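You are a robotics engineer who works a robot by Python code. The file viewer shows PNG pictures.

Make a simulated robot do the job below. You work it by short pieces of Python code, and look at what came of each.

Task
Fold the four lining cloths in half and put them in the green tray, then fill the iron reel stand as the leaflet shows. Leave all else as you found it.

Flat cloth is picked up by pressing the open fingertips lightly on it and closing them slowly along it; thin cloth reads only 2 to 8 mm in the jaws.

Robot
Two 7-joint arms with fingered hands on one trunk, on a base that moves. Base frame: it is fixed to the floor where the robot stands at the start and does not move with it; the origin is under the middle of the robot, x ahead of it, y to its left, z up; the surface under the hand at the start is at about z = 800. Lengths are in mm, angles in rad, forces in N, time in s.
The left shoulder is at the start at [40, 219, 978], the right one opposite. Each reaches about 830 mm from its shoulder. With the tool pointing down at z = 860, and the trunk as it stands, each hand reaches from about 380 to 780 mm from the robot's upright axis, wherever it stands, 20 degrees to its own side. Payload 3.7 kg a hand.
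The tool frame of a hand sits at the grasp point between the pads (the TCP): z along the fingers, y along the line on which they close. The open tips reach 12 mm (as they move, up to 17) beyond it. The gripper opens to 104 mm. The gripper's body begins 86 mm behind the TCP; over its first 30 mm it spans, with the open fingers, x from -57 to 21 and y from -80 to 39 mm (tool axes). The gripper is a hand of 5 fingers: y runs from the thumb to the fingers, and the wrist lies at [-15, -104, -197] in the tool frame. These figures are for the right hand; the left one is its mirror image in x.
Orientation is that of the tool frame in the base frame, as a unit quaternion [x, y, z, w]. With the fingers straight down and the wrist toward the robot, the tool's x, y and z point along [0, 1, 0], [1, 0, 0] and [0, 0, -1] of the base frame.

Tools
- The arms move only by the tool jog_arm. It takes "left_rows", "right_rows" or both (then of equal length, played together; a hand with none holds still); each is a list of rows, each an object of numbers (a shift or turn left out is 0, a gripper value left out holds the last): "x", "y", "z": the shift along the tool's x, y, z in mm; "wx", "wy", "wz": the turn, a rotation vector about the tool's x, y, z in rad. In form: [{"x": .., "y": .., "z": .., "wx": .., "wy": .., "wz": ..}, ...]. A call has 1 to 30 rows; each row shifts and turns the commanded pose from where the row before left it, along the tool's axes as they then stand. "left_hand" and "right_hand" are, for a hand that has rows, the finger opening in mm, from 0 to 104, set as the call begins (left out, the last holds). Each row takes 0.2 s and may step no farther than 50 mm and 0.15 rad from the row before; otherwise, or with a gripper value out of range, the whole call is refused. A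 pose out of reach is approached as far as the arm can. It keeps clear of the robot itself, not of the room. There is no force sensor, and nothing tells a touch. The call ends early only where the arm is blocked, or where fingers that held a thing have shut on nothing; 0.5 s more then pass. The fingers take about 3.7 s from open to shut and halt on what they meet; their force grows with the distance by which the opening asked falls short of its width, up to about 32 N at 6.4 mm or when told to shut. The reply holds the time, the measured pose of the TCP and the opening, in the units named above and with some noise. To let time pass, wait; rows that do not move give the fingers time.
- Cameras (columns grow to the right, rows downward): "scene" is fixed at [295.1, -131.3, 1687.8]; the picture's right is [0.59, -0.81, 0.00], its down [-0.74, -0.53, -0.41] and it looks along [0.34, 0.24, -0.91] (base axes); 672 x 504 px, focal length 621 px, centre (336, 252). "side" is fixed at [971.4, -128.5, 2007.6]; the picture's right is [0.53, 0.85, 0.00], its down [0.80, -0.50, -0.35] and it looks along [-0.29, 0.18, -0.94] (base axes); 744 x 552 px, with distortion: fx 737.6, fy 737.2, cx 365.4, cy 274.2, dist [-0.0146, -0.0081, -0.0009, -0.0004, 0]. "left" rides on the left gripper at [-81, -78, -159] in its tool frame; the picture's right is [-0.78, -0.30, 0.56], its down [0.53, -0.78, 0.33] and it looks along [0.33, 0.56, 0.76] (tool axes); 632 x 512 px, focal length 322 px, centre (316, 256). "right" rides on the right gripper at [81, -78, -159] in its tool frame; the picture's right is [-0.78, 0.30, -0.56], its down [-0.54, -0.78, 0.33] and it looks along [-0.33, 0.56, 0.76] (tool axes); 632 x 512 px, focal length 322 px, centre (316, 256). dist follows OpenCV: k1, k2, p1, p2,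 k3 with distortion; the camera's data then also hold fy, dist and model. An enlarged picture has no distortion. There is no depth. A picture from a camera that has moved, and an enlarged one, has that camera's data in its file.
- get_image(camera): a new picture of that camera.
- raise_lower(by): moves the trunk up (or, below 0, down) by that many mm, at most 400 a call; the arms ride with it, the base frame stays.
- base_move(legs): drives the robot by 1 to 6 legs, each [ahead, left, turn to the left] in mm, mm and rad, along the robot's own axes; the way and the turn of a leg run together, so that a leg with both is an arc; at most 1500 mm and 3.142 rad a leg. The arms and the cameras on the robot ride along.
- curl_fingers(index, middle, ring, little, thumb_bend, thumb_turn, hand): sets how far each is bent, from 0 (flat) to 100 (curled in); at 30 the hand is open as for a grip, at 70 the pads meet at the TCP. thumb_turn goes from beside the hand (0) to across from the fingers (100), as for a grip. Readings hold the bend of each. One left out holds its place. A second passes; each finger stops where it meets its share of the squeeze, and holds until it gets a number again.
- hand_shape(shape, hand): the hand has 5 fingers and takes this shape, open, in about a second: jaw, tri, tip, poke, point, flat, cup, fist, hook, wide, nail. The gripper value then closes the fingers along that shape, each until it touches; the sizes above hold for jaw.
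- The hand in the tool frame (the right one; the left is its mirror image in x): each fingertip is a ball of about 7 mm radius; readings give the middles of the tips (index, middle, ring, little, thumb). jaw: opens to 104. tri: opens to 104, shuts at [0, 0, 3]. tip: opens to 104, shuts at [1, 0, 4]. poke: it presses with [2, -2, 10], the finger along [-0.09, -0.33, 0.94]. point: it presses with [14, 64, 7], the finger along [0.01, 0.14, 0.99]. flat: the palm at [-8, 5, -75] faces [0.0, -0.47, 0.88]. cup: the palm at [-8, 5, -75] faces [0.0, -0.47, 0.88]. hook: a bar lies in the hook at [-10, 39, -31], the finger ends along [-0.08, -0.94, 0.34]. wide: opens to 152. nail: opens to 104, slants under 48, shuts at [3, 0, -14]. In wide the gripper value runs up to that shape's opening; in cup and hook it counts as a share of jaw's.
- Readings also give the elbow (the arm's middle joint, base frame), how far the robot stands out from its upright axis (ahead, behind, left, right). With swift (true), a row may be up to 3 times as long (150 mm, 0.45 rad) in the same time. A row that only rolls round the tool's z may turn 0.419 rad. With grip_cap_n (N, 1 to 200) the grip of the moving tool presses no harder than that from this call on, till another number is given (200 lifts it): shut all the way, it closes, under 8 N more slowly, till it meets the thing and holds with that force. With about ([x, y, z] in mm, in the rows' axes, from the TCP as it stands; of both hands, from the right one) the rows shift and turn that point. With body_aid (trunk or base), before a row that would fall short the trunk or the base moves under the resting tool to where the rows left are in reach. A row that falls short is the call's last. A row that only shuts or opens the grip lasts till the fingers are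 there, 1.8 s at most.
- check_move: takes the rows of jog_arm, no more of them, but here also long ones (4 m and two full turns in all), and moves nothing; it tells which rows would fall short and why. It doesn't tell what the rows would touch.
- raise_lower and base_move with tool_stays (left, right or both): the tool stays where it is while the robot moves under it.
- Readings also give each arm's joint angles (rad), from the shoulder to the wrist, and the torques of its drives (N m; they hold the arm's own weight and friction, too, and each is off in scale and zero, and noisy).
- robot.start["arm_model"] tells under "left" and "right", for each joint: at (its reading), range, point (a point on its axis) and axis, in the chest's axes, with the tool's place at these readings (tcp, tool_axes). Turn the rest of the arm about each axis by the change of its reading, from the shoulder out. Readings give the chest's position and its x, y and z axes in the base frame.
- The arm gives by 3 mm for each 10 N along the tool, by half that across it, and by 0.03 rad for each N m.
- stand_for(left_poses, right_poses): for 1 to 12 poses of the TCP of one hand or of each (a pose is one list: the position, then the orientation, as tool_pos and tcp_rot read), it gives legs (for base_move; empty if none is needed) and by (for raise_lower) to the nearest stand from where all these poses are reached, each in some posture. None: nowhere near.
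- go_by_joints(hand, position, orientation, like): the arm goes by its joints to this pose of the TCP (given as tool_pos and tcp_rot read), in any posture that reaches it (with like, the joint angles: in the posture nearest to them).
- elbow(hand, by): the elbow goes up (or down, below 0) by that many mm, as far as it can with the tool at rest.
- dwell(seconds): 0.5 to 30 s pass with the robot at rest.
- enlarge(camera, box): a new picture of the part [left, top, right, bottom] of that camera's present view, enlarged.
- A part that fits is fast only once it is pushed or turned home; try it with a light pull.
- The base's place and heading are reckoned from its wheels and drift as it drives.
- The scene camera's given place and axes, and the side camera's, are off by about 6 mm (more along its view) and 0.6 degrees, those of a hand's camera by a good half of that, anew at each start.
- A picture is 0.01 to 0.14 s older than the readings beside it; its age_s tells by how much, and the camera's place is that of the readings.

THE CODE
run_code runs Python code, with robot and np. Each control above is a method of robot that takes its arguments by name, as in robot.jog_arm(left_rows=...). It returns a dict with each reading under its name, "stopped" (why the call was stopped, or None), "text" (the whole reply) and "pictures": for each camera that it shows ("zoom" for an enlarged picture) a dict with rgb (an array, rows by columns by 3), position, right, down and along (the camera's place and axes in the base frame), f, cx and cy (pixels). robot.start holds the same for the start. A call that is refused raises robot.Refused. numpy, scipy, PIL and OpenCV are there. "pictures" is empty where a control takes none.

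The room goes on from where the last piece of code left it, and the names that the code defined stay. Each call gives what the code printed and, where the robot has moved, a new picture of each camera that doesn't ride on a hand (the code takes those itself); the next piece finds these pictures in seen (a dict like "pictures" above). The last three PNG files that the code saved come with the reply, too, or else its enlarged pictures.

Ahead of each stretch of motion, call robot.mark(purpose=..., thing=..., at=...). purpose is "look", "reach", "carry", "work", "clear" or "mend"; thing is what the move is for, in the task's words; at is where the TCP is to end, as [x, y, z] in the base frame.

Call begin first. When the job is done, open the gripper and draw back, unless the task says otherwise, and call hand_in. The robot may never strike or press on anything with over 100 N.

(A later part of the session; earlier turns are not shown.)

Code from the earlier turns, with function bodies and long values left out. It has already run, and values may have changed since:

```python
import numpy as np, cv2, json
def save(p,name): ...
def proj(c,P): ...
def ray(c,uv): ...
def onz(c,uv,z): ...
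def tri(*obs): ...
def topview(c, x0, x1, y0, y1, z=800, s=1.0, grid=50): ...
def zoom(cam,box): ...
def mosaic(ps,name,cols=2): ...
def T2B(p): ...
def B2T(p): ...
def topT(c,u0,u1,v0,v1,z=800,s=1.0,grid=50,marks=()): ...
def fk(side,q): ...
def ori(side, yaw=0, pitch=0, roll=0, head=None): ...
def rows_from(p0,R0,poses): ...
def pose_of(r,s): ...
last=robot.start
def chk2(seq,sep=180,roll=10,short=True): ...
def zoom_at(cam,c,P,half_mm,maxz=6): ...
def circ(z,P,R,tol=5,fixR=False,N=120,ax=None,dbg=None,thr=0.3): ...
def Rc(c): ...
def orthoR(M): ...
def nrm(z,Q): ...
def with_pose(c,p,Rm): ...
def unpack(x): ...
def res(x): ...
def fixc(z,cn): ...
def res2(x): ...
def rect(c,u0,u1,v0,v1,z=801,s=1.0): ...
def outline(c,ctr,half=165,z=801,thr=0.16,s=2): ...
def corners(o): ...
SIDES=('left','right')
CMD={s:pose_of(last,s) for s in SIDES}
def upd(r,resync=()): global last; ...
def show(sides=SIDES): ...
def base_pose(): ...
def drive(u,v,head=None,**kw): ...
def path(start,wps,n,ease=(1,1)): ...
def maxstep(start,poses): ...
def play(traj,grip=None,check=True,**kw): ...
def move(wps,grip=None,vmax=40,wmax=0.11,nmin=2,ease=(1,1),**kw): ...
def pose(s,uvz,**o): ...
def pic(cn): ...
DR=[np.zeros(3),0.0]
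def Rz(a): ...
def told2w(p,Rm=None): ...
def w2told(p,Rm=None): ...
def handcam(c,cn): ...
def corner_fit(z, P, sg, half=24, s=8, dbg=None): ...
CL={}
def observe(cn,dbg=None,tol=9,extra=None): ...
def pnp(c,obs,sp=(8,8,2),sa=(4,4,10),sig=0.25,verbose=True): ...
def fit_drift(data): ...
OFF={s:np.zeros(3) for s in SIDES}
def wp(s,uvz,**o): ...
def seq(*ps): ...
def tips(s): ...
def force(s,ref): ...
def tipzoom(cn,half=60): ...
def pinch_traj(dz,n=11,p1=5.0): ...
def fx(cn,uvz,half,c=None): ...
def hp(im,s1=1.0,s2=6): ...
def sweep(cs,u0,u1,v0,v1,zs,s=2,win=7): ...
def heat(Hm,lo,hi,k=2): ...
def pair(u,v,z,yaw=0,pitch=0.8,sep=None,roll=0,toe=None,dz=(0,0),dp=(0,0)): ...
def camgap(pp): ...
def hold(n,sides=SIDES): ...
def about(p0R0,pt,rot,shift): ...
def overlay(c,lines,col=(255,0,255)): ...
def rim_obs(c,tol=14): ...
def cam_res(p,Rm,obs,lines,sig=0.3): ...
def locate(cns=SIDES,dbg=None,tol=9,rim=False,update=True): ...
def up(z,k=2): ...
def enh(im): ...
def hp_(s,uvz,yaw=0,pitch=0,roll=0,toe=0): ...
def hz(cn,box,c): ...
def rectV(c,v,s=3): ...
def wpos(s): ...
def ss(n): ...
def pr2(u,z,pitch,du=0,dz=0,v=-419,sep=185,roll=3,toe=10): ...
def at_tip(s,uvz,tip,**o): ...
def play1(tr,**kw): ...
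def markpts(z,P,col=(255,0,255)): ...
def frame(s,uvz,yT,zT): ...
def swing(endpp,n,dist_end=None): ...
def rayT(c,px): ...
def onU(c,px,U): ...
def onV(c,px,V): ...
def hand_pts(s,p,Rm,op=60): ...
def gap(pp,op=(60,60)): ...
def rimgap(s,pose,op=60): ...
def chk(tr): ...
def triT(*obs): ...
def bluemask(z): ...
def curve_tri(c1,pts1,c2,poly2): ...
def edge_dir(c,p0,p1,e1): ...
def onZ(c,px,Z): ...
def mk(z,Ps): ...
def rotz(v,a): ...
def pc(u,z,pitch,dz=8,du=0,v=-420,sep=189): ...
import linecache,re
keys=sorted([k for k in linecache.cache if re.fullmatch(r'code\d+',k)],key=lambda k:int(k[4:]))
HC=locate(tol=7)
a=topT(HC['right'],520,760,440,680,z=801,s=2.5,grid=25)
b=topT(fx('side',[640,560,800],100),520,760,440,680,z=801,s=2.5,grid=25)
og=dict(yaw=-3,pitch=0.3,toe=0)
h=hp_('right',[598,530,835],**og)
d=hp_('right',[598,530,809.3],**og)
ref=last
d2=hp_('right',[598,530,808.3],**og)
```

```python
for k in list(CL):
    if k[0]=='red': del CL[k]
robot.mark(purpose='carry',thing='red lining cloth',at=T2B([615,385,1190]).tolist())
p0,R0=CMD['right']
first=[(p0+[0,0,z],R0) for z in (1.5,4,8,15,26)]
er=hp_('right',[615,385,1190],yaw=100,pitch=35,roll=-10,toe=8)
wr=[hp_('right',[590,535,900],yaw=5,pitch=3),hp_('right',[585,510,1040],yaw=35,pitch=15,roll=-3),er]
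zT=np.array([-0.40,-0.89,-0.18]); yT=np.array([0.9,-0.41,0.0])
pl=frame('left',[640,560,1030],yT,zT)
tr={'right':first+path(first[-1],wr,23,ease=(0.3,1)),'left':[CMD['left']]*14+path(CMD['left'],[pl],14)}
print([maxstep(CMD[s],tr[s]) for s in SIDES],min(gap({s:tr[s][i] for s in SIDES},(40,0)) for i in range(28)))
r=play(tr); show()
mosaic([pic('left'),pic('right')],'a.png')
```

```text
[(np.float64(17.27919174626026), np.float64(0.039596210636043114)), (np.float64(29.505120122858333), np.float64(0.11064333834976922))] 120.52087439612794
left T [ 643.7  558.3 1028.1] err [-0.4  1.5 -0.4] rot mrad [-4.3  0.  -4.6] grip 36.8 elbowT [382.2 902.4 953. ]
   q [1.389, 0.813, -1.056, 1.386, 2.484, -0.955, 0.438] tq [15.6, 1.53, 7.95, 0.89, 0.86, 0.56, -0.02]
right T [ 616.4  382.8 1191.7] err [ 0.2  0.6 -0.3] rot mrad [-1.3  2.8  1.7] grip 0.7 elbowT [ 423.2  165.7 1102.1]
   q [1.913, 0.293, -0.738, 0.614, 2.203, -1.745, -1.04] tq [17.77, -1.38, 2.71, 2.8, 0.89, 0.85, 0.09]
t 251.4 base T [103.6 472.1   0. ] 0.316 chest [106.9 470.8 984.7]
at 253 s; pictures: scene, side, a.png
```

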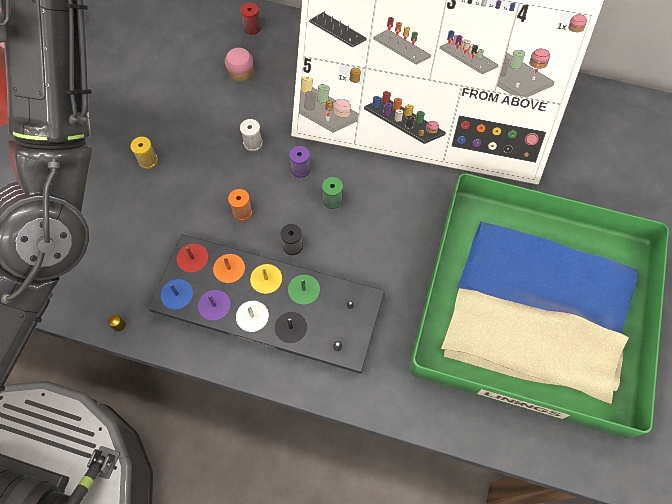

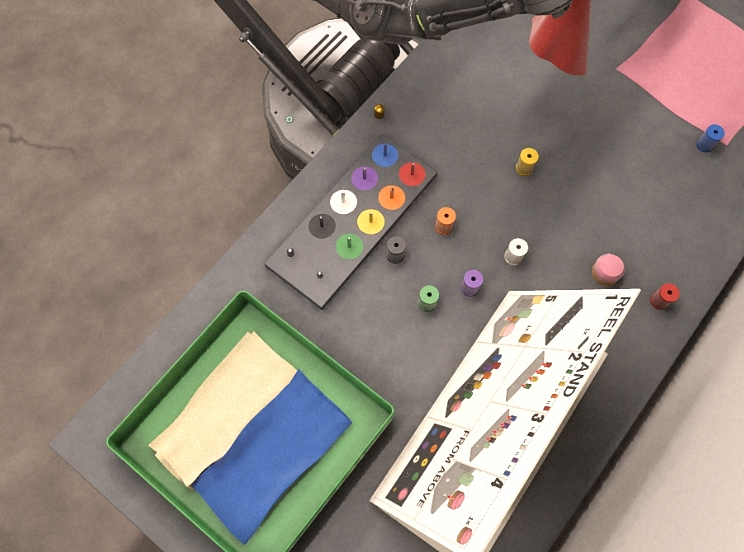

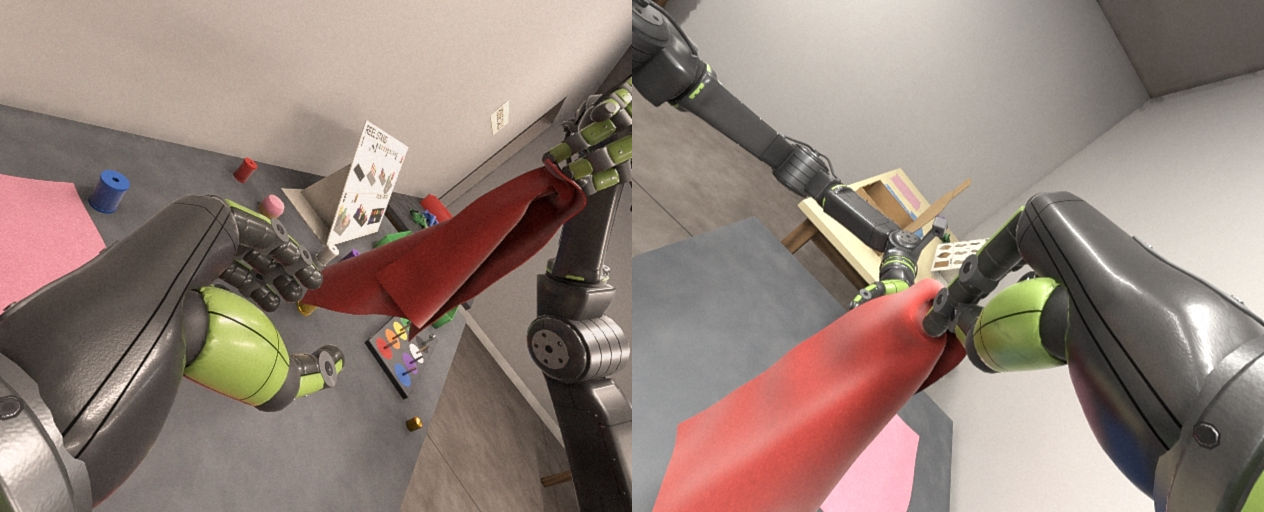

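```python
robot.mark(purpose='carry',thing='red lining cloth',at=T2B([610,-490,1190]).tolist())
r=drive(92,-405); show()
HC=locate(rim=True,tol=18); HC=locate(rim=True,tol=7)
pr=wpos('right'); print(pr,wpos('left'))
ctr=pr+[0,10,-170]; zs=fx('side',ctr,80); zc=fx('scene',ctr,120)
mosaic([HC['left'],HC['right'],zs,zc],'a.png')
```

```text
left T [ 631.2 -297.5 1028.3] err [0. 0. 0.] rot mrad [0. 0. 0.] grip 36.8 elbowT [362.   40.9 953.9]
   q [1.391, 0.812, -1.056, 1.382, 2.484, -0.956, 0.438] tq [16.39, 1.45, 7.91, 1.1, 0.78, 0.67, 0.02]
right T [ 606.8 -473.4 1192. ] err [0. 0. 0.] rot mrad [0. 0. 0.] grip 0.7 elbowT [ 417.5 -694.4 1101.8]
   q [1.913, 0.293, -0.738, 0.614, 2.203, -1.745, -1.04] tq [18.16, -2.08, 2.5, 3.19, 0.97, 0.84, 0.06]
t 257.7 base T [  93.1 -396.8    0. ] 0.333 chest [  95.5 -396.2  984.6]
drift T [  2.5 -17.5   0. ] mrad 19.0
  left rest [-0.4 -0.1  0.4] [-1.2  0.9 -1.1] [] rim [10  0  0  2] rms None
  right rest [ 0.4  0.1 -0.6] [-1.3 -2.8  0.1] ['r_black', 'd_black', 'd_green', 'd_white', 'd_yellow'] rim [5 0 5 0] rms 0.05
drift T [  2.1 -19.7   0. ] mrad 19.7
  left rest [-0.5  0.1  0.1] [-0.2  1.  -1.2] [] rim [10  0  0  2] rms None
  right rest [ 0.5 -0.1 -1.2] [ 0.8 -3.2 -0.2] ['r_black', 'd_black', 'd_green', 'd_white', 'd_yellow'] rim [ 6  0 13  0] rms 0.11
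[ 618.2 -481.1 1190. ] [ 639.  -304.7 1029.8]
at 260 s; pictures: scene, side, a.png
```

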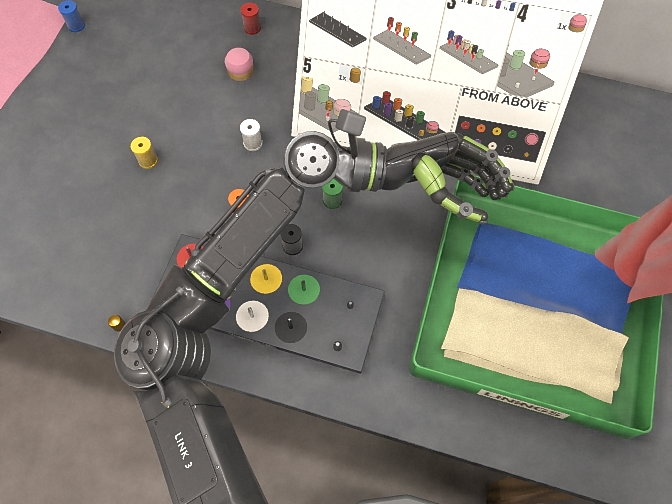

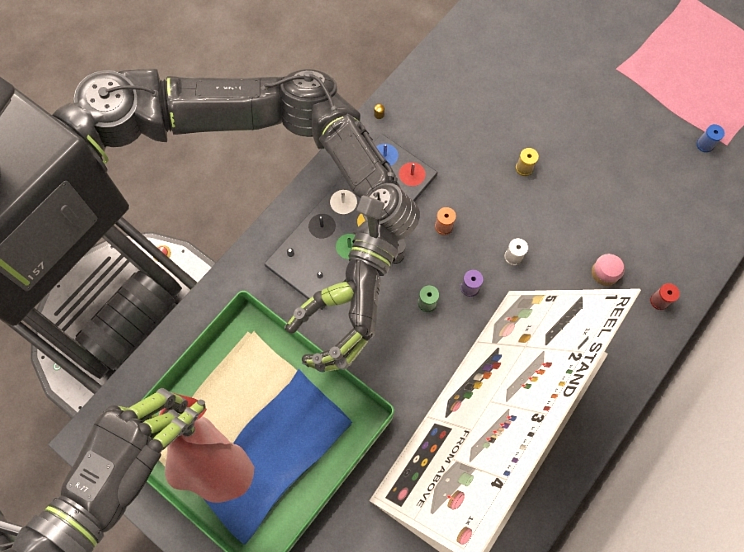

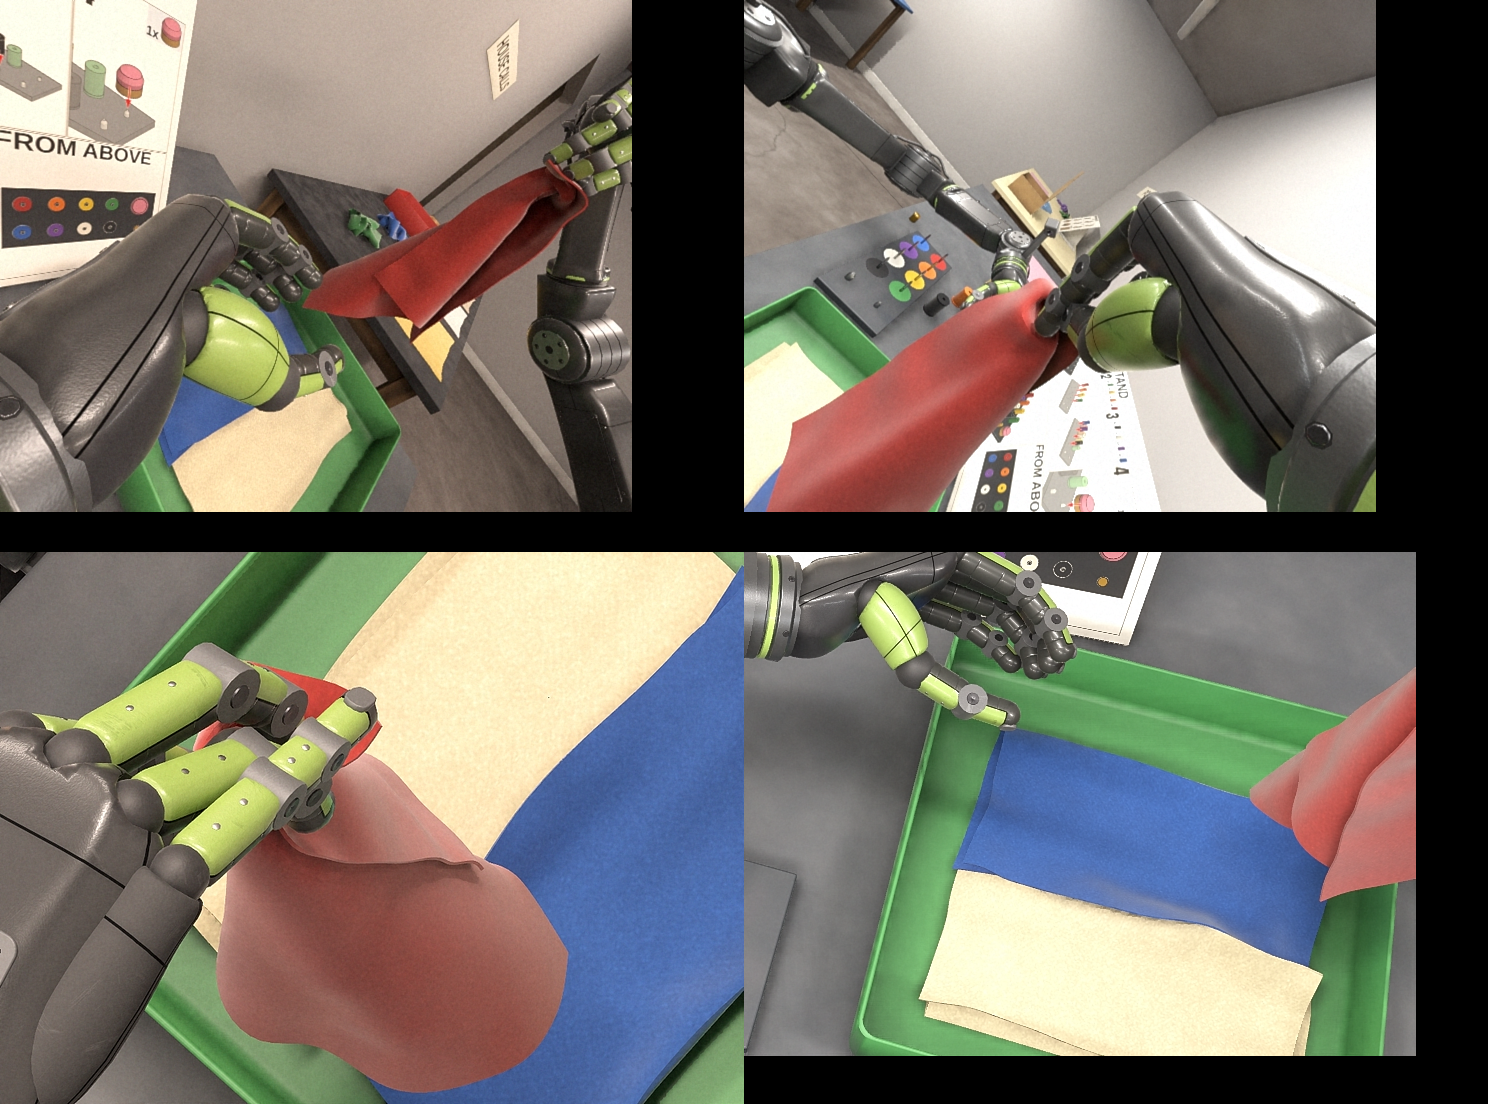

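```python
cl=HC['left']; cr=HC['right']
zl=hz('left',[290,140,600,390],cl); zl2=hz('left',[350,230,490,345],cl); zr=hz('right',[0,260,330,512],cr); zc=fx('scene',[625,-480,1000],60)
mosaic([enh(np.asarray(z['rgb'])) for z in (zl,zl2,zr,zc)],'a.png')
print('A',triT((cl,(376,275)),(zs,(483,316))),'B',triT((cl,(419,329)),(cr,(50,424))),'C',triT((cl,(303,303)),(zs,(568,403))))
```

```text
A (array([ 653.9, -458. , 1011. ]), [0.7, 0.7]) B (array([ 578.9, -491.9, 1002.3]), [3.4, 3.4]) C (array([ 678.5, -463.1,  911.4]), [0.1, 0.1])
at 260 s; pictures: a.png
```

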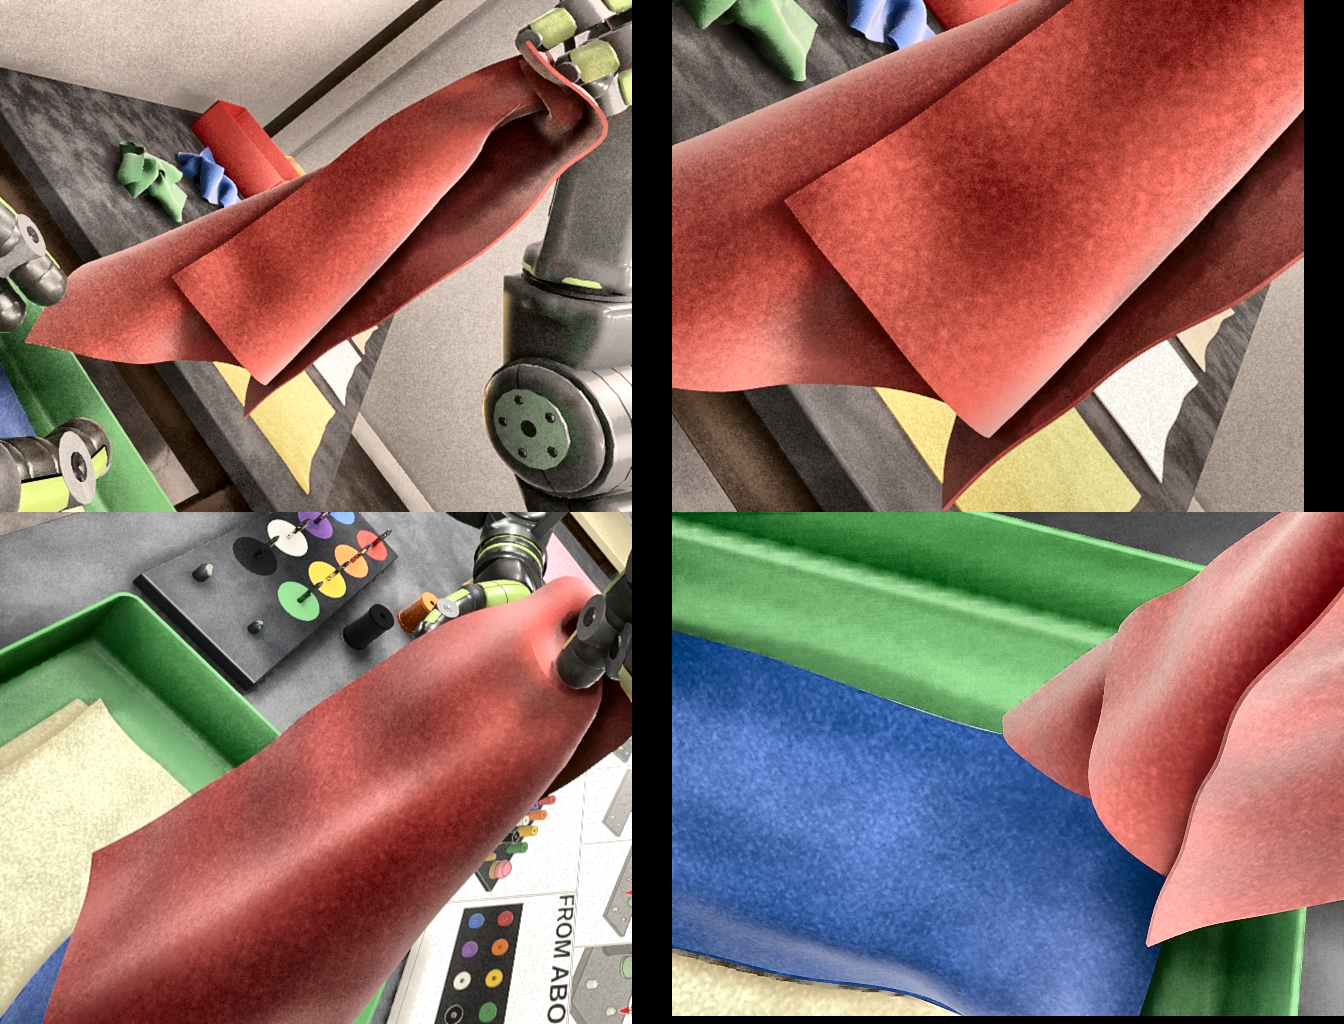

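```python
Bc,e=triT((zl,(245,416)),(zc,(476,433)),(zr,(93,341))); print(Bc,e,triT((zl,(245,416)),(zc,(476,433))))
farc=[(476,433),(483,400),(494,368),(515,320),(535,265),(560,205),(610,145),(672,90)]
E1=curve_tri(zl2,[(300,478),(330,450),(390,410),(480,350),(560,300)],zc,farc)
E2=curve_tri(zl2,[(272,470),(276,430)],zc,[(476,433),(520,418),(580,405),(672,390)])
E2b=curve_tri(zr,[(90,380),(72,425),(55,480)],zc,[(476,433),(520,418),(580,405),(672,390)])
print('lobe A'); lobe=[(447,120),(435,160),(430,200),(422,240),(418,280),(430,310),(460,342),(492,363)]
EA=curve_tri(zl2,[(150,245),(200,305),(250,365),(285,410),(316,436)],zc,lobe)
T=tips('left'); z0=fx('scene',T[4],30); z1=fx('side',T[4],30); mosaic([mk(z0,T),mk(z1,T)],'a.png')
```

```text
[ 575.2 -483.2  988.4] [0.4, 0.5, 0.3] (array([ 575.3, -483.7,  988. ]), [0.3, 0.3])
(300, 478) [481. 408.] [ 577.8 -480.3  999.1] [0.0, 0.0]
(330, 450) [489. 382.] [ 580.2 -477.4 1010.3] [0.1, 0.1]
(390, 410) [504. 346.] [ 581.8 -472.8 1029.1] [0.0, 0.0]
(480, 350) [524. 294.] [ 583.8 -466.7 1054.7] [0.1, 0.1]
(560, 300) [541. 251.] [ 585.1 -461.5 1075. ] [0.0, 0.0]
(272, 470) [511. 421.] [ 581.1 -492.1  989.5] [0.0, 0.0]
(276, 430) [562. 409.] [ 587.5 -504.1  991.7] [0.0, 0.0]
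(90, 380) [572. 407.] [ 582.8 -501.6 1003.7] [0.0, 0.0]
(72, 425) [615. 399.] [ 589.  -513.  1002.3] [0.0, 0.0]
(55, 480) [669. 390.] [ 596.  -526.3 1003. ] [0.6, 0.6]
lobe A
(150, 245) [435. 160.] [ 640.8 -456.3 1011.6] [0.1, 0.1]
(200, 305) [428. 212.] [ 623.5 -455.4 1013.4] [0.0, 0.0]
(250, 365) [420. 263.] [ 606.8 -454.4 1015.3] [0.0, 0.0]
(285, 410) [429. 309.] [ 594.6 -458.6 1014.3] [0.0, 0.0]
(316, 436) [479. 354.] [ 585.6 -473.  1011.8] [0.8, 0.8]
at 260 s; pictures: a.png
```

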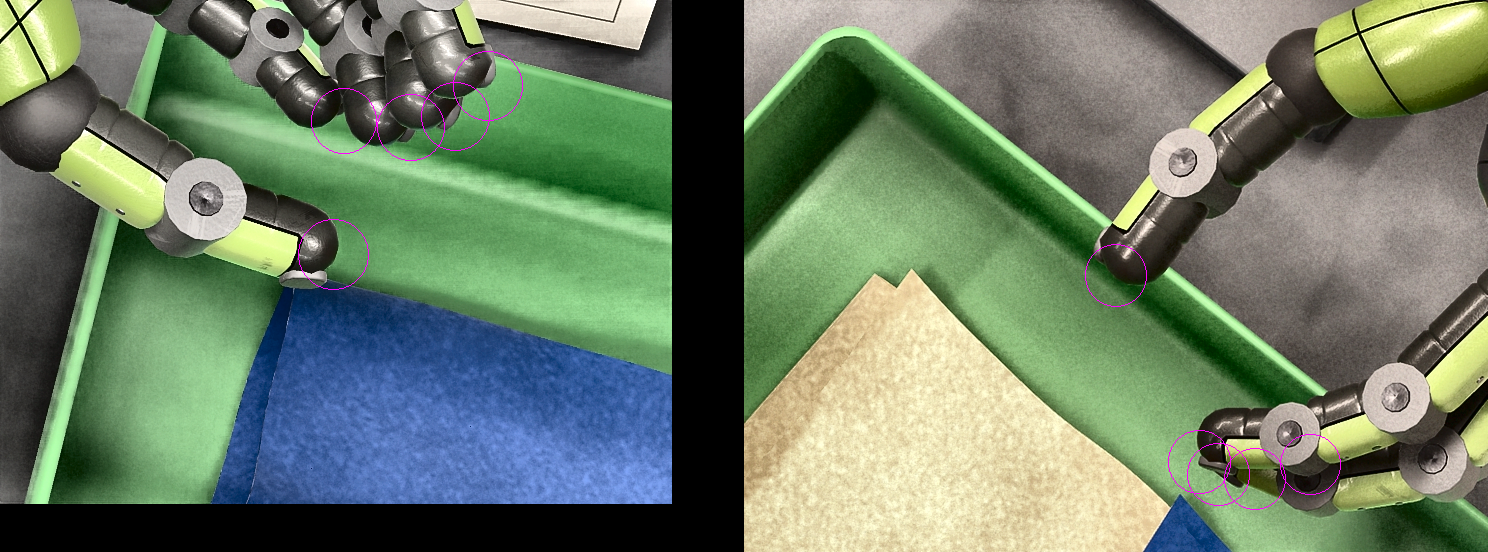

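```python
th,e=triT((z0,(303,241)),(z1,(390,252))); d=th-T[4]; print(th,e,d)
DR[0]=DR[0]+T2B([d[0],d[1],0])*0.85
cl=handcam(pic('left'),'left'); zl=hz('left',[285,240,405,340],cl); zs=fx('side',[665,-470,930],45); zc=fx('scene',[665,-470,930],45)
mosaic([enh(np.asarray(z['rgb'])) for z in (zl,zs,zc)],'a.png')
```

```text
[ 615.7 -290.4 1031.2] [0.1, 0.1] [0.1 6.5 1.8]
at 260 s; pictures: a.png
```

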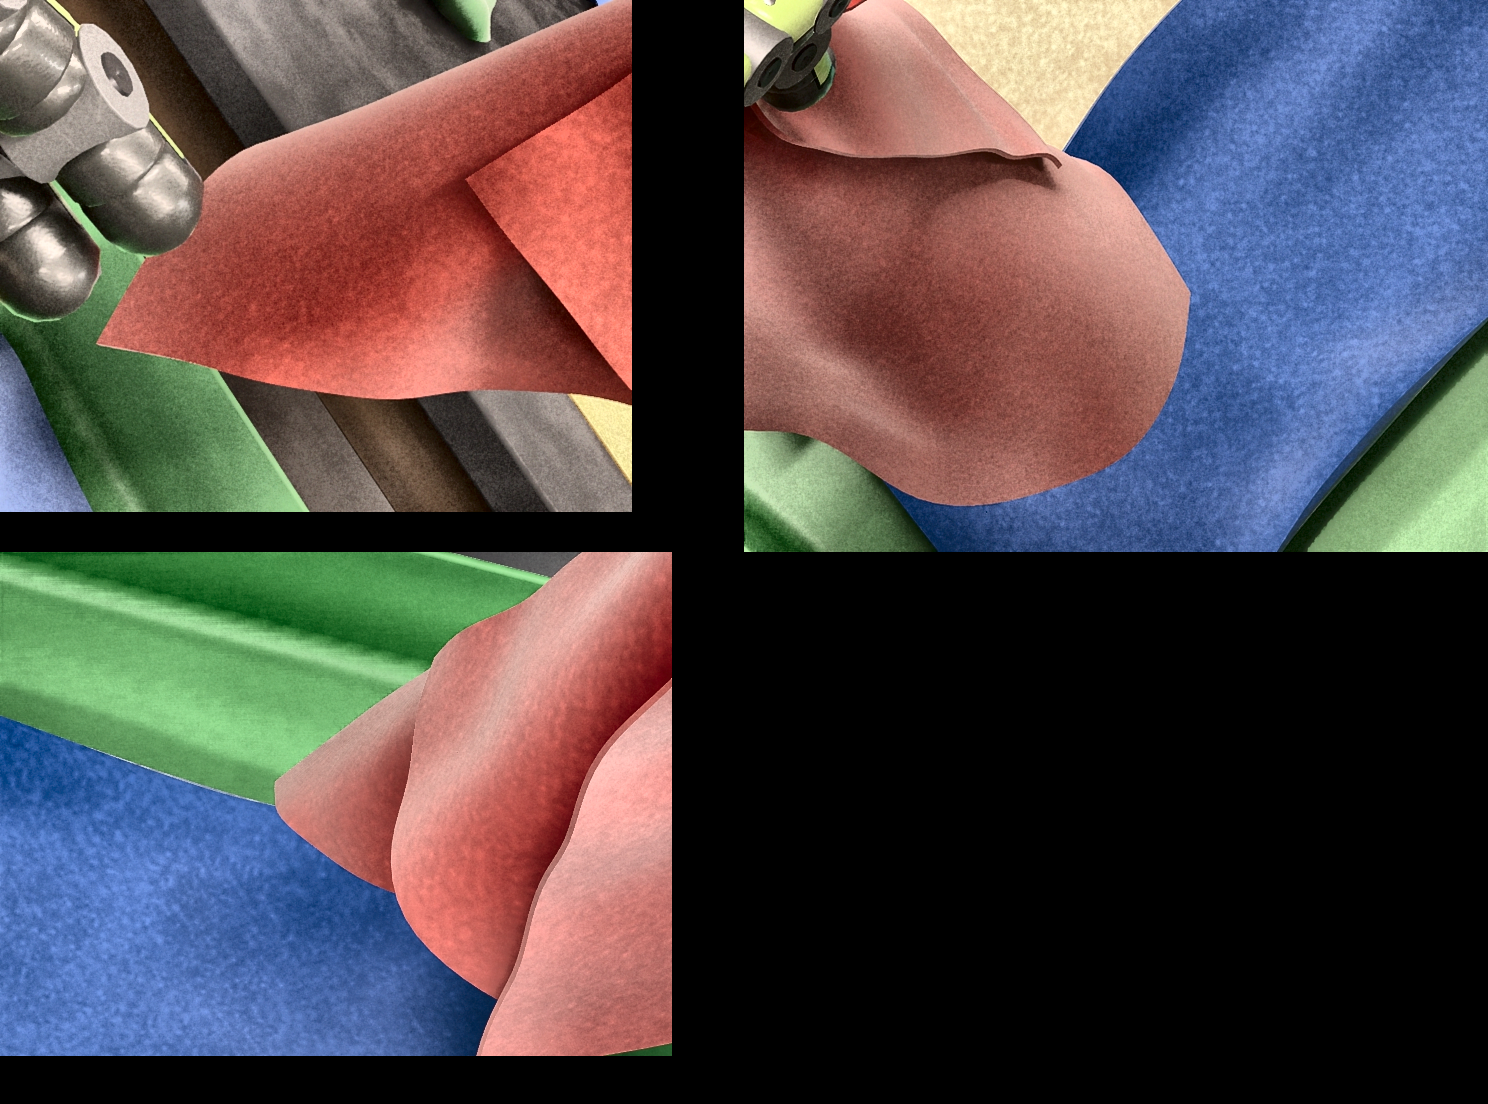

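```python
Cc,e=triT((zl,(97,344)),(zs,(447,296))); print(Cc,e, proj(zc,T2B(Cc)))
near=[(447,296),(425,255),(400,218),(378,182),(350,162),(322,151)]
E1=curve_tri(zl,[(150,353),(220,371),(290,388),(360,398),(420,398)],zs,near)
left=[(447,296),(442,345),(428,395),(405,435),(375,463),(320,483),(250,504),(200,505)]
E2=curve_tri(zl,[(120,305),(145,260),(205,180),(245,152)],zs,left)
```

```text
[ 677.1 -462.9  903.3] [0.2, 0.2] [266.2 243.2]
(150, 353) [421. 249.] [ 667.2 -458.3  917.9] [0.0, 0.0]
(220, 371) [382. 188.] [ 653.7 -453.3  934.7] [0.0, 0.0]
(290, 388) [332. 155.] [ 641.8 -454.8  946.6] [0.0, 0.0]
(360, 398) [322. 151.] [ 636.6 -456.2  957.6] [5.1, 5.1]
(420, 398) [322. 151.] [ 634.2 -456.5  968.3] [9.8, 9.8]
(120, 305) [444. 324.] [ 682.2 -468.2  911.3] [0.0, 0.0]
(145, 260) [436. 368.] [ 688.6 -476.8  918.8] [0.0, 0.0]
(205, 180) [428. 394.] [ 695.4 -481.5  942.7] [0.2, 0.2]
(245, 152) [443. 330.] [ 691.9 -468.2  962.9] [0.0, 0.0]
at 260 s; pictures: none, as the robot has not moved
```

```python
def cframe(s,G,zT,e1):
    zT=np.array(zT,float); zT/=np.linalg.norm(zT); u_=np.array(e1,float); u_-=zT*(u_@zT); u_/=np.linalg.norm(u_)
    x=-u_ if s=='left' else u_; return zT,np.cross(zT,x)
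e1=np.array([-0.58,0.24,0.78]); e2=np.array([0.49,-0.58,0.65])
Gp=Cc+27*e1+18*e2+np.array([0.61,0.76,0.22])*3
zT,yT=cframe('left',Gp,[0.45,-0.73,0.52],e1); print(Gp,zT,yT)
gl=frame('left',Gp,yT,zT); pl=frame('left',Gp-55*zT,yT,zT)
t=robot.check_move(left_rows=rows_from(*CMD['left'],path(CMD['left'],[pl,gl],20)))['text']; print(t[:400])
print(hand_pts('left',*gl)[0][[-3,-2]])
for up_ in (100,150):
    W=[pr2(620,1050-up_,5),pr2(735,945-up_,12),pr2(635,850-up_,30),pr2(500,1050-up_,5),pr2(615,945-up_,12),pr2(525,850-up_,25)]
    tr={s:[w[s] for w in W] for s in SIDES}
    print(up_,chk(tr))
```

```text
[ 672.1 -464.6  936.7] [ 0.4 -0.7  0.5] [0.7 0.7 0.3]
left hand would fall short: row 13, 15, 16, 17, 18, 19, 20 (row 13: the arm would meet the robot's body; short by 12.0 mm and 0.052 rad; another posture of the arm reaches the last pose; with body_aid the robot looks for a place from which the rows are in reach)
left fingertips at the last pose, as now bent (base frame): [[788.0, -198.0, 950.0], [798.0, -199.0, 936.0], [806.0, -196.0, 922.0], [808
[[ 520.2 -392.1  790. ]
 [ 488.  -377.5  889.4]]
100 every row is in reach
left 
150 every row is in reach
left
at 260 s; pictures: scene, side
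```

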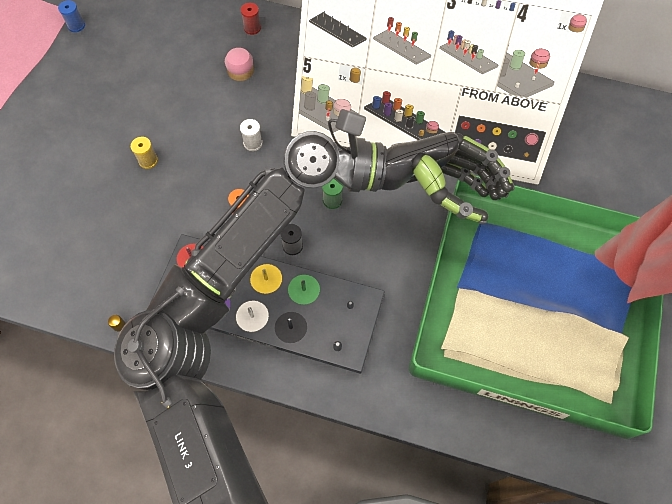

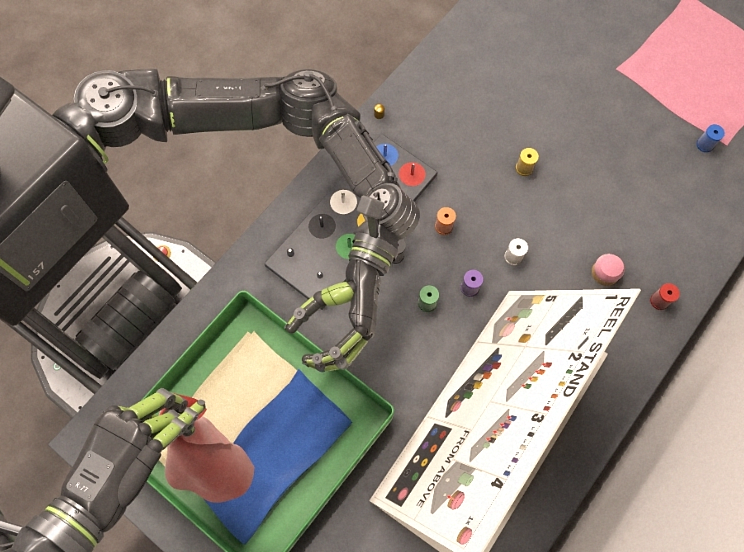

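```python
pr=wpos('right'); dy=-42; pos=np.array([590,-440,1190.])
c=pos+rotz(Gp-pr,dy); zT,yT=cframe('left',c,rotz([0.45,-0.73,0.48],dy),rotz(e1,dy)); print(c,zT,yT)
R0w=told2w(*CMD['right'])[1]
er=w2told(T2B(pos-OFF['right']),Rz(np.radians(dy))@R0w)
gl=frame('left',c,yT,zT); pl=frame('left',c-70*zT,yT,zT)
tr={'left':path(CMD['left'],[pl,gl],20),'right':path(CMD['right'],[er],20)}
t=chk(tr); print(t, hand_pts('left',*pl)[0][[-3,-2]], gap({'left':gl,'right':er}))
```

```text
[ 637.3 -467.9  936.7] [-0.2 -0.9  0.5] [0.9 0.  0.3]
every row is in reach
left  [[ 584.9 -247.4  760.7]
 [ 570.  -218.4  861.1]] 215.56911806816635
at 260 s; pictures: scene, side
```

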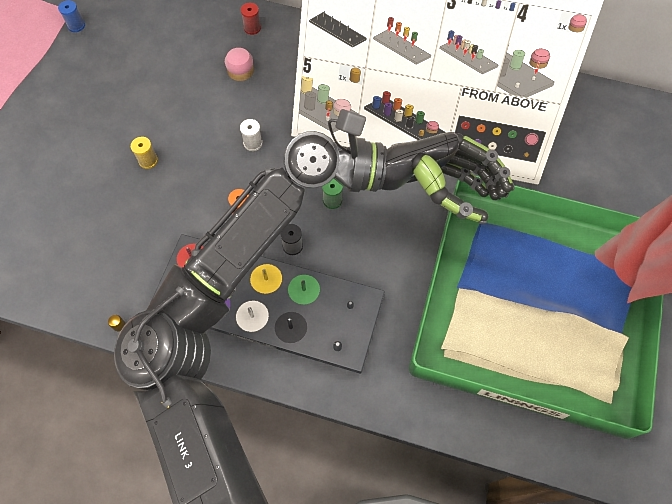

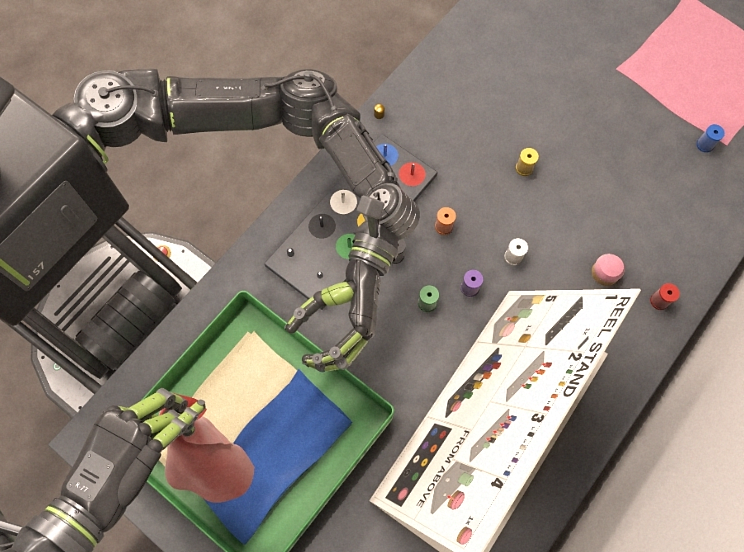

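```python
pos=np.array([590,-430,1220.]); c=pos+rotz(Gp-pr,dy)
er=w2told(T2B(pos-OFF['right']),Rz(np.radians(dy))@R0w)
gl=frame('left',c,yT,zT); pl=frame('left',c-60*zT+[0,0,12],yT,zT)
t=chk({'left':path(CMD['left'],[pl,gl],20),'right':path(CMD['right'],[er],20)}); print(t)
assert 'every row' in t
robot.mark(purpose='reach',thing='corner of the red lining cloth',at=(gl[0]+[0,0,150]).tolist())
z_before=last['chest position'][2]; old={s:CMD[s] for s in SIDES}
r=upd(robot.raise_lower(by=150),SIDES); dzc=last['chest position'][2]-z_before; print(dzc)
c=c+[0,0,150]; pos=pos+[0,0,150]
er=(er[0]+[0,0,150],er[1]); pl=(pl[0]+[0,0,150],pl[1])
r=move({'left':[pl],'right':[er]},vmax=20,wmax=0.1); show()
cl=handcam(pic('left'),'left'); zl=hz('left',[280,200,520,400],cl); zs=fx('side',c,50); zc=fx('scene',c,55)
mosaic([cl['rgb']]+[enh(np.asarray(z['rgb'])) for z in (zl,zs,zc)],'a.png')
```

```text
every row is in reach
left 
149.10000000000002
left T [ 636.5 -405.3 1099.4] err [-0.2 -0.4  1.5] rot mrad [ 1.5 -0.3 -0.1] grip 36.8 elbowT [ 309.9 -146.7  873.1]
   q [0.534, 0.12, -0.363, 1.475, 2.447, -0.618, -0.22] tq [14.29, -0.49, 3.07, 6.18, 0.5, -0.25, 0.1]
right T [ 578.7 -427.  1371.6] err [-0.8  0.4 -0.4] rot mrad [ 0.7 -1.  -2. ] grip 0.7 elbowT [ 383.2 -768.3 1260.1]
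   q [1.991, 0.552, -0.963, 1.471, 1.716, -1.157, -0.038] tq [14.65, -3.25, 4.54, -0.2, -0.19, 1.23, 0.13]
t 266.5 base T [  93.2 -396.8    0. ] 0.333 chest [  95.9 -396.7 1134.8]
at 269 s; pictures: scene, side, a.png
```

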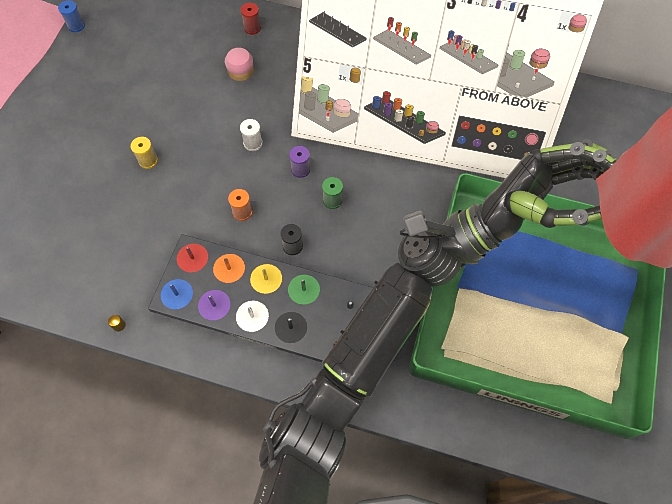

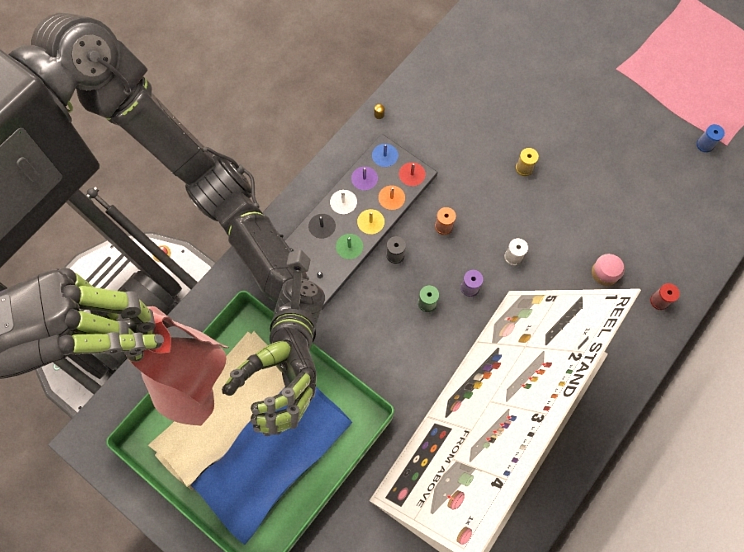

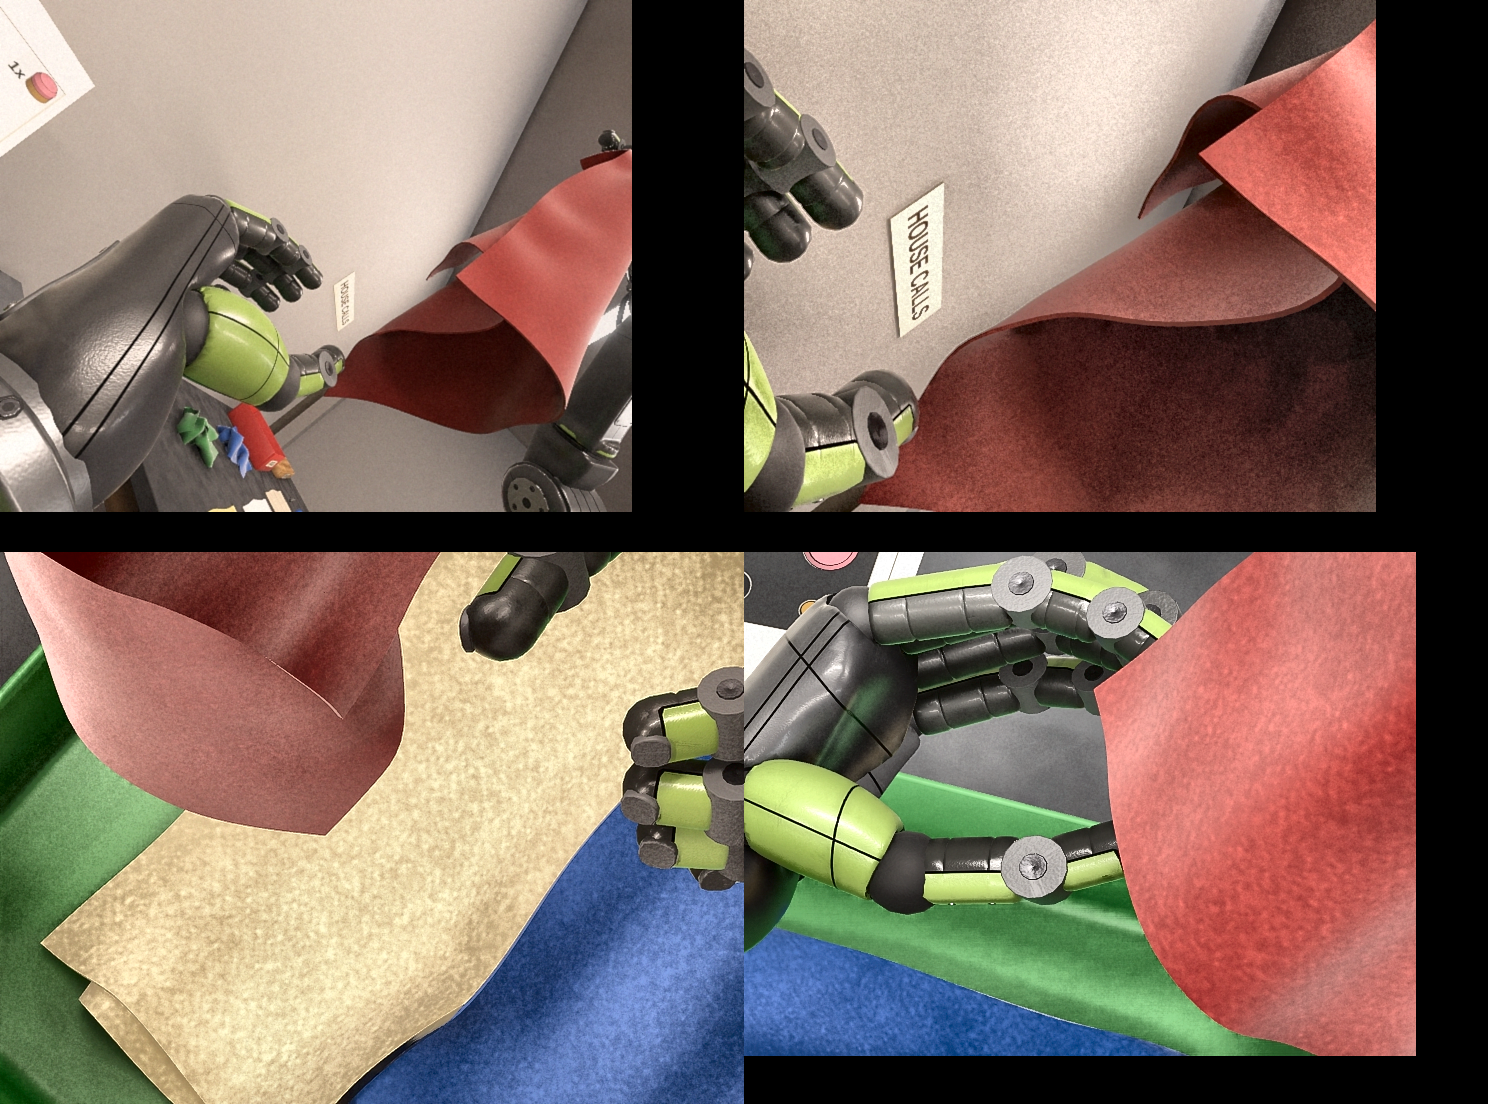

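```python
cr=handcam(pic('right'),'right')
zl=hz('left',[310,130,632,450],cl); zs=fx('side',[600,-430,1200],55); zc=fx('scene',[600,-420,1220],75)
mosaic([cr['rgb']]+[enh(np.asarray(z['rgb'])) for z in (zl,zs,zc)],'a.png')
```

```text
Traceback (most recent call last):
  File "code127", line 2, in <module>
    zl=hz('left',[310,130,632,450],cl); zs=fx('side',[600,-430,1200],55); zc=fx('scene',[600,-420,1220],75)
                                                                             ~~^^^^^^^^^^^^^^^^^^^^^^^^^^^^
  File "code18", line 2, in fx
    if cn in ('side','scene'): return fixc(zoom_at(cn,SD if cn=='side' else SC,T2B(uvz),half),cn)
                                      ~~~~^^^^^^^^^^^^^^^^^^^^^^^^^^^^^^^^^^^^^^^^^^^^^^^^^^^^^^^
  File "code10", line 40, in fixc
    def fixc(z,cn): return with_pose(z,*CP[cn])
                           ~~~~~~~~~^^^^^^^^^^^
  File "code10", line 7, in with_pose
    o=dict(c); o['position']=np.array(p,float); o['right'],o['down'],o['along']=Rm[:,0],Rm[:,1],Rm[:,2]; return o
TypeError: 'NoneType' object is not iterable
at 270 s; pictures: 1005_zoom.png, 1006_zoom.png
```

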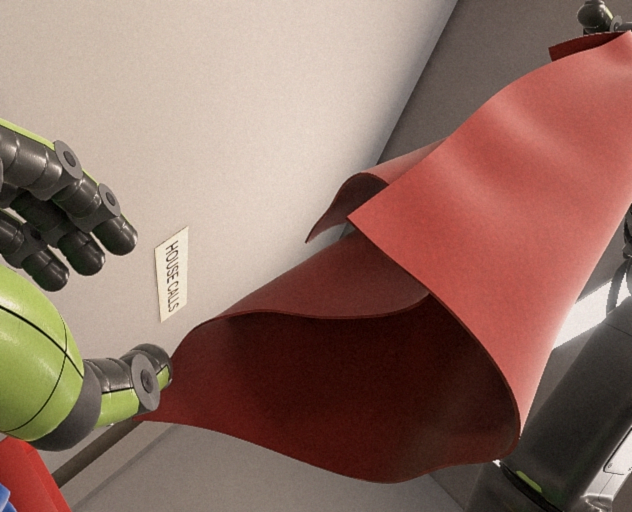

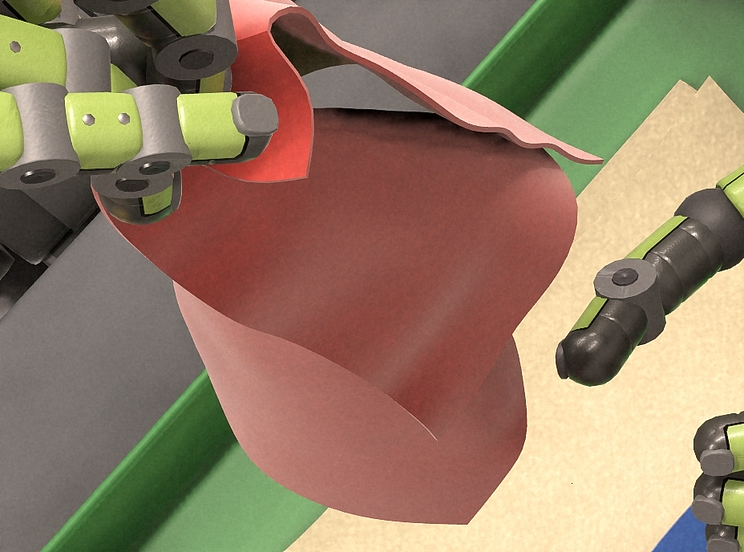

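```python
Bc,e=triT((zl,(347,218)),(zs,(603,160))); print('B',Bc,e)
eB=[(603,160),(560,152),(520,138),(470,122),(420,90),(370,62),(330,38)]
E1B=curve_tri(zl,[(375,195),(405,172),(440,142),(475,110)],zs,eB)
Cc,e=triT((zl,(132,419)),(zs,(468,523))); print('C',Cc,e)
near=[(468,523),(495,490),(520,450),(527,420),(523,370),(513,335)]
E1=curve_tri(zl,[(172,357),(195,328),(230,315),(270,310)],zs,near)
left=[(468,523),(420,522),(360,512),(300,495),(255,470),(230,425),(200,360),(175,285)]
E2=curve_tri(zl,[(165,422),(210,430),(260,447),(320,469),(380,483)],zs,left)
print('inner lobe'); Lb=curve_tri(zl,[(320,316),(360,318),(400,311),(428,296)],zs,[(513,335),(545,285),(570,245),(578,205),(565,170),(545,150)])
print(wpos('right'),wpos('left'))
```

```text
B [ 612.5 -373.3 1162.5] [0.5, 0.5]
(375, 195) [591. 158.] [ 614.2 -376.1 1178.3] [0.0, 0.0]
(405, 172) [569. 154.] [ 615.4 -380.1 1197.1] [0.0, 0.0]
(440, 142) [544. 146.] [ 617.6 -384.4 1222. ] [0.0, 0.0]
(475, 110) [515. 137.] [ 620.5 -388.8 1250.8] [0.0, 0.0]
C [ 623.7 -460.1 1077.7] [0.3, 0.3]
(172, 357) [511. 464.] [ 629.3 -442.  1103.9] [0.3, 0.3]
(195, 328) [515. 459.] [ 632.8 -440.4 1118.9] [0.1, 0.1]
(230, 315) [524. 383.] [ 624.6 -425.3 1129.1] [0.0, 0.0]
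(270, 310) [513. 335.] [ 616.2 -418.4 1139.7] [1.1, 1.1]
(165, 422) [418. 522.] [ 616.1 -467.7 1088.8] [0.1, 0.1]
(210, 430) [344. 508.] [ 603.2 -476.4 1103.6] [0.0, 0.0]
(260, 447) [263. 475.] [ 585.7 -482.5 1117.6] [0.1, 0.1]
(320, 469) [213. 388.] [ 564.7 -474.3 1129.6] [0.0, 0.0]
(380, 483) [182. 305.] [ 548.4 -463.9 1141.4] [0.1, 0.1]
inner lobe
(320, 316) [563. 168.] [ 596.4 -378.8 1133.8] [0.0, 0.0]
(360, 318) [546. 151.] [ 590.7 -378.6 1141.6] [1.7, 1.7]
(400, 311) [545. 150.] [ 589.  -378.5 1150.4] [5.9, 5.9]
(428, 296) [545. 150.] [ 589.4 -378.5 1159.3] [8.3, 8.3]
[ 590. -430. 1370.] [ 646.7 -406.4 1099.4]
at 270 s; pictures: none, as the robot has not moved
```

```python
e1=np.array([0.2,0.55,0.81]); e2=np.array([-0.55,-0.46,0.70]); n=np.array([0.76,-0.59,0.21])
Gp=Cc+27*e1+19*e2+2.5*n
zT,yT=cframe('left',Gp,[-0.48,-0.66,0.58],e1); print(Gp,zT,yT,((np.r_[[Cc],E1,E2[:2]]-Gp)@np.stack([np.cross(yT,zT),yT,zT],1)).round())
gl=frame('left',Gp,yT,zT); pl=frame('left',Gp-42*zT,yT,zT)
robot.mark(purpose='reach',thing='corner of the red lining cloth',at=gl[0].tolist())
r=move({'left':[pl,gl]},vmax=13,wmax=0.12); show(['left'])
cl=handcam(pic('left'),'left')
mosaic([cl,hz('left',[230,230,420,410],cl),fx('side',Gp,45)],'a.png')
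```

```text
[ 620.5 -455.5 1113.4] [-0.5 -0.7  0.6] [ 0.9 -0.5  0.1] [[ 31.   0. -19.]
 [ -2.  -1. -19.]
 [-15.   4. -13.]
 [-30. -10. -13.]
 [-41. -19.  -7.]
 [ 28.  -1.  -4.]
 [ 23.  -6.  16.]]
left T [ 609.3 -454.1 1112.3] err [-0.2 -0.7  0.4] rot mrad [ 5.4 -0.4  1.5] grip 36.8 elbowT [ 357.9 -146.4  912.1]
   q [0.735, 0.131, -0.565, 1.269, 2.562, -0.883, 0.182] tq [16.37, -2.09, 4.45, 5.57, 0.76, -0.26, 0.03]
t 274.8 base T [  93.2 -396.8    0. ] 0.333 chest [  96.1 -396.9 1134.4]
at 275 s; pictures: scene, side, a.png
```

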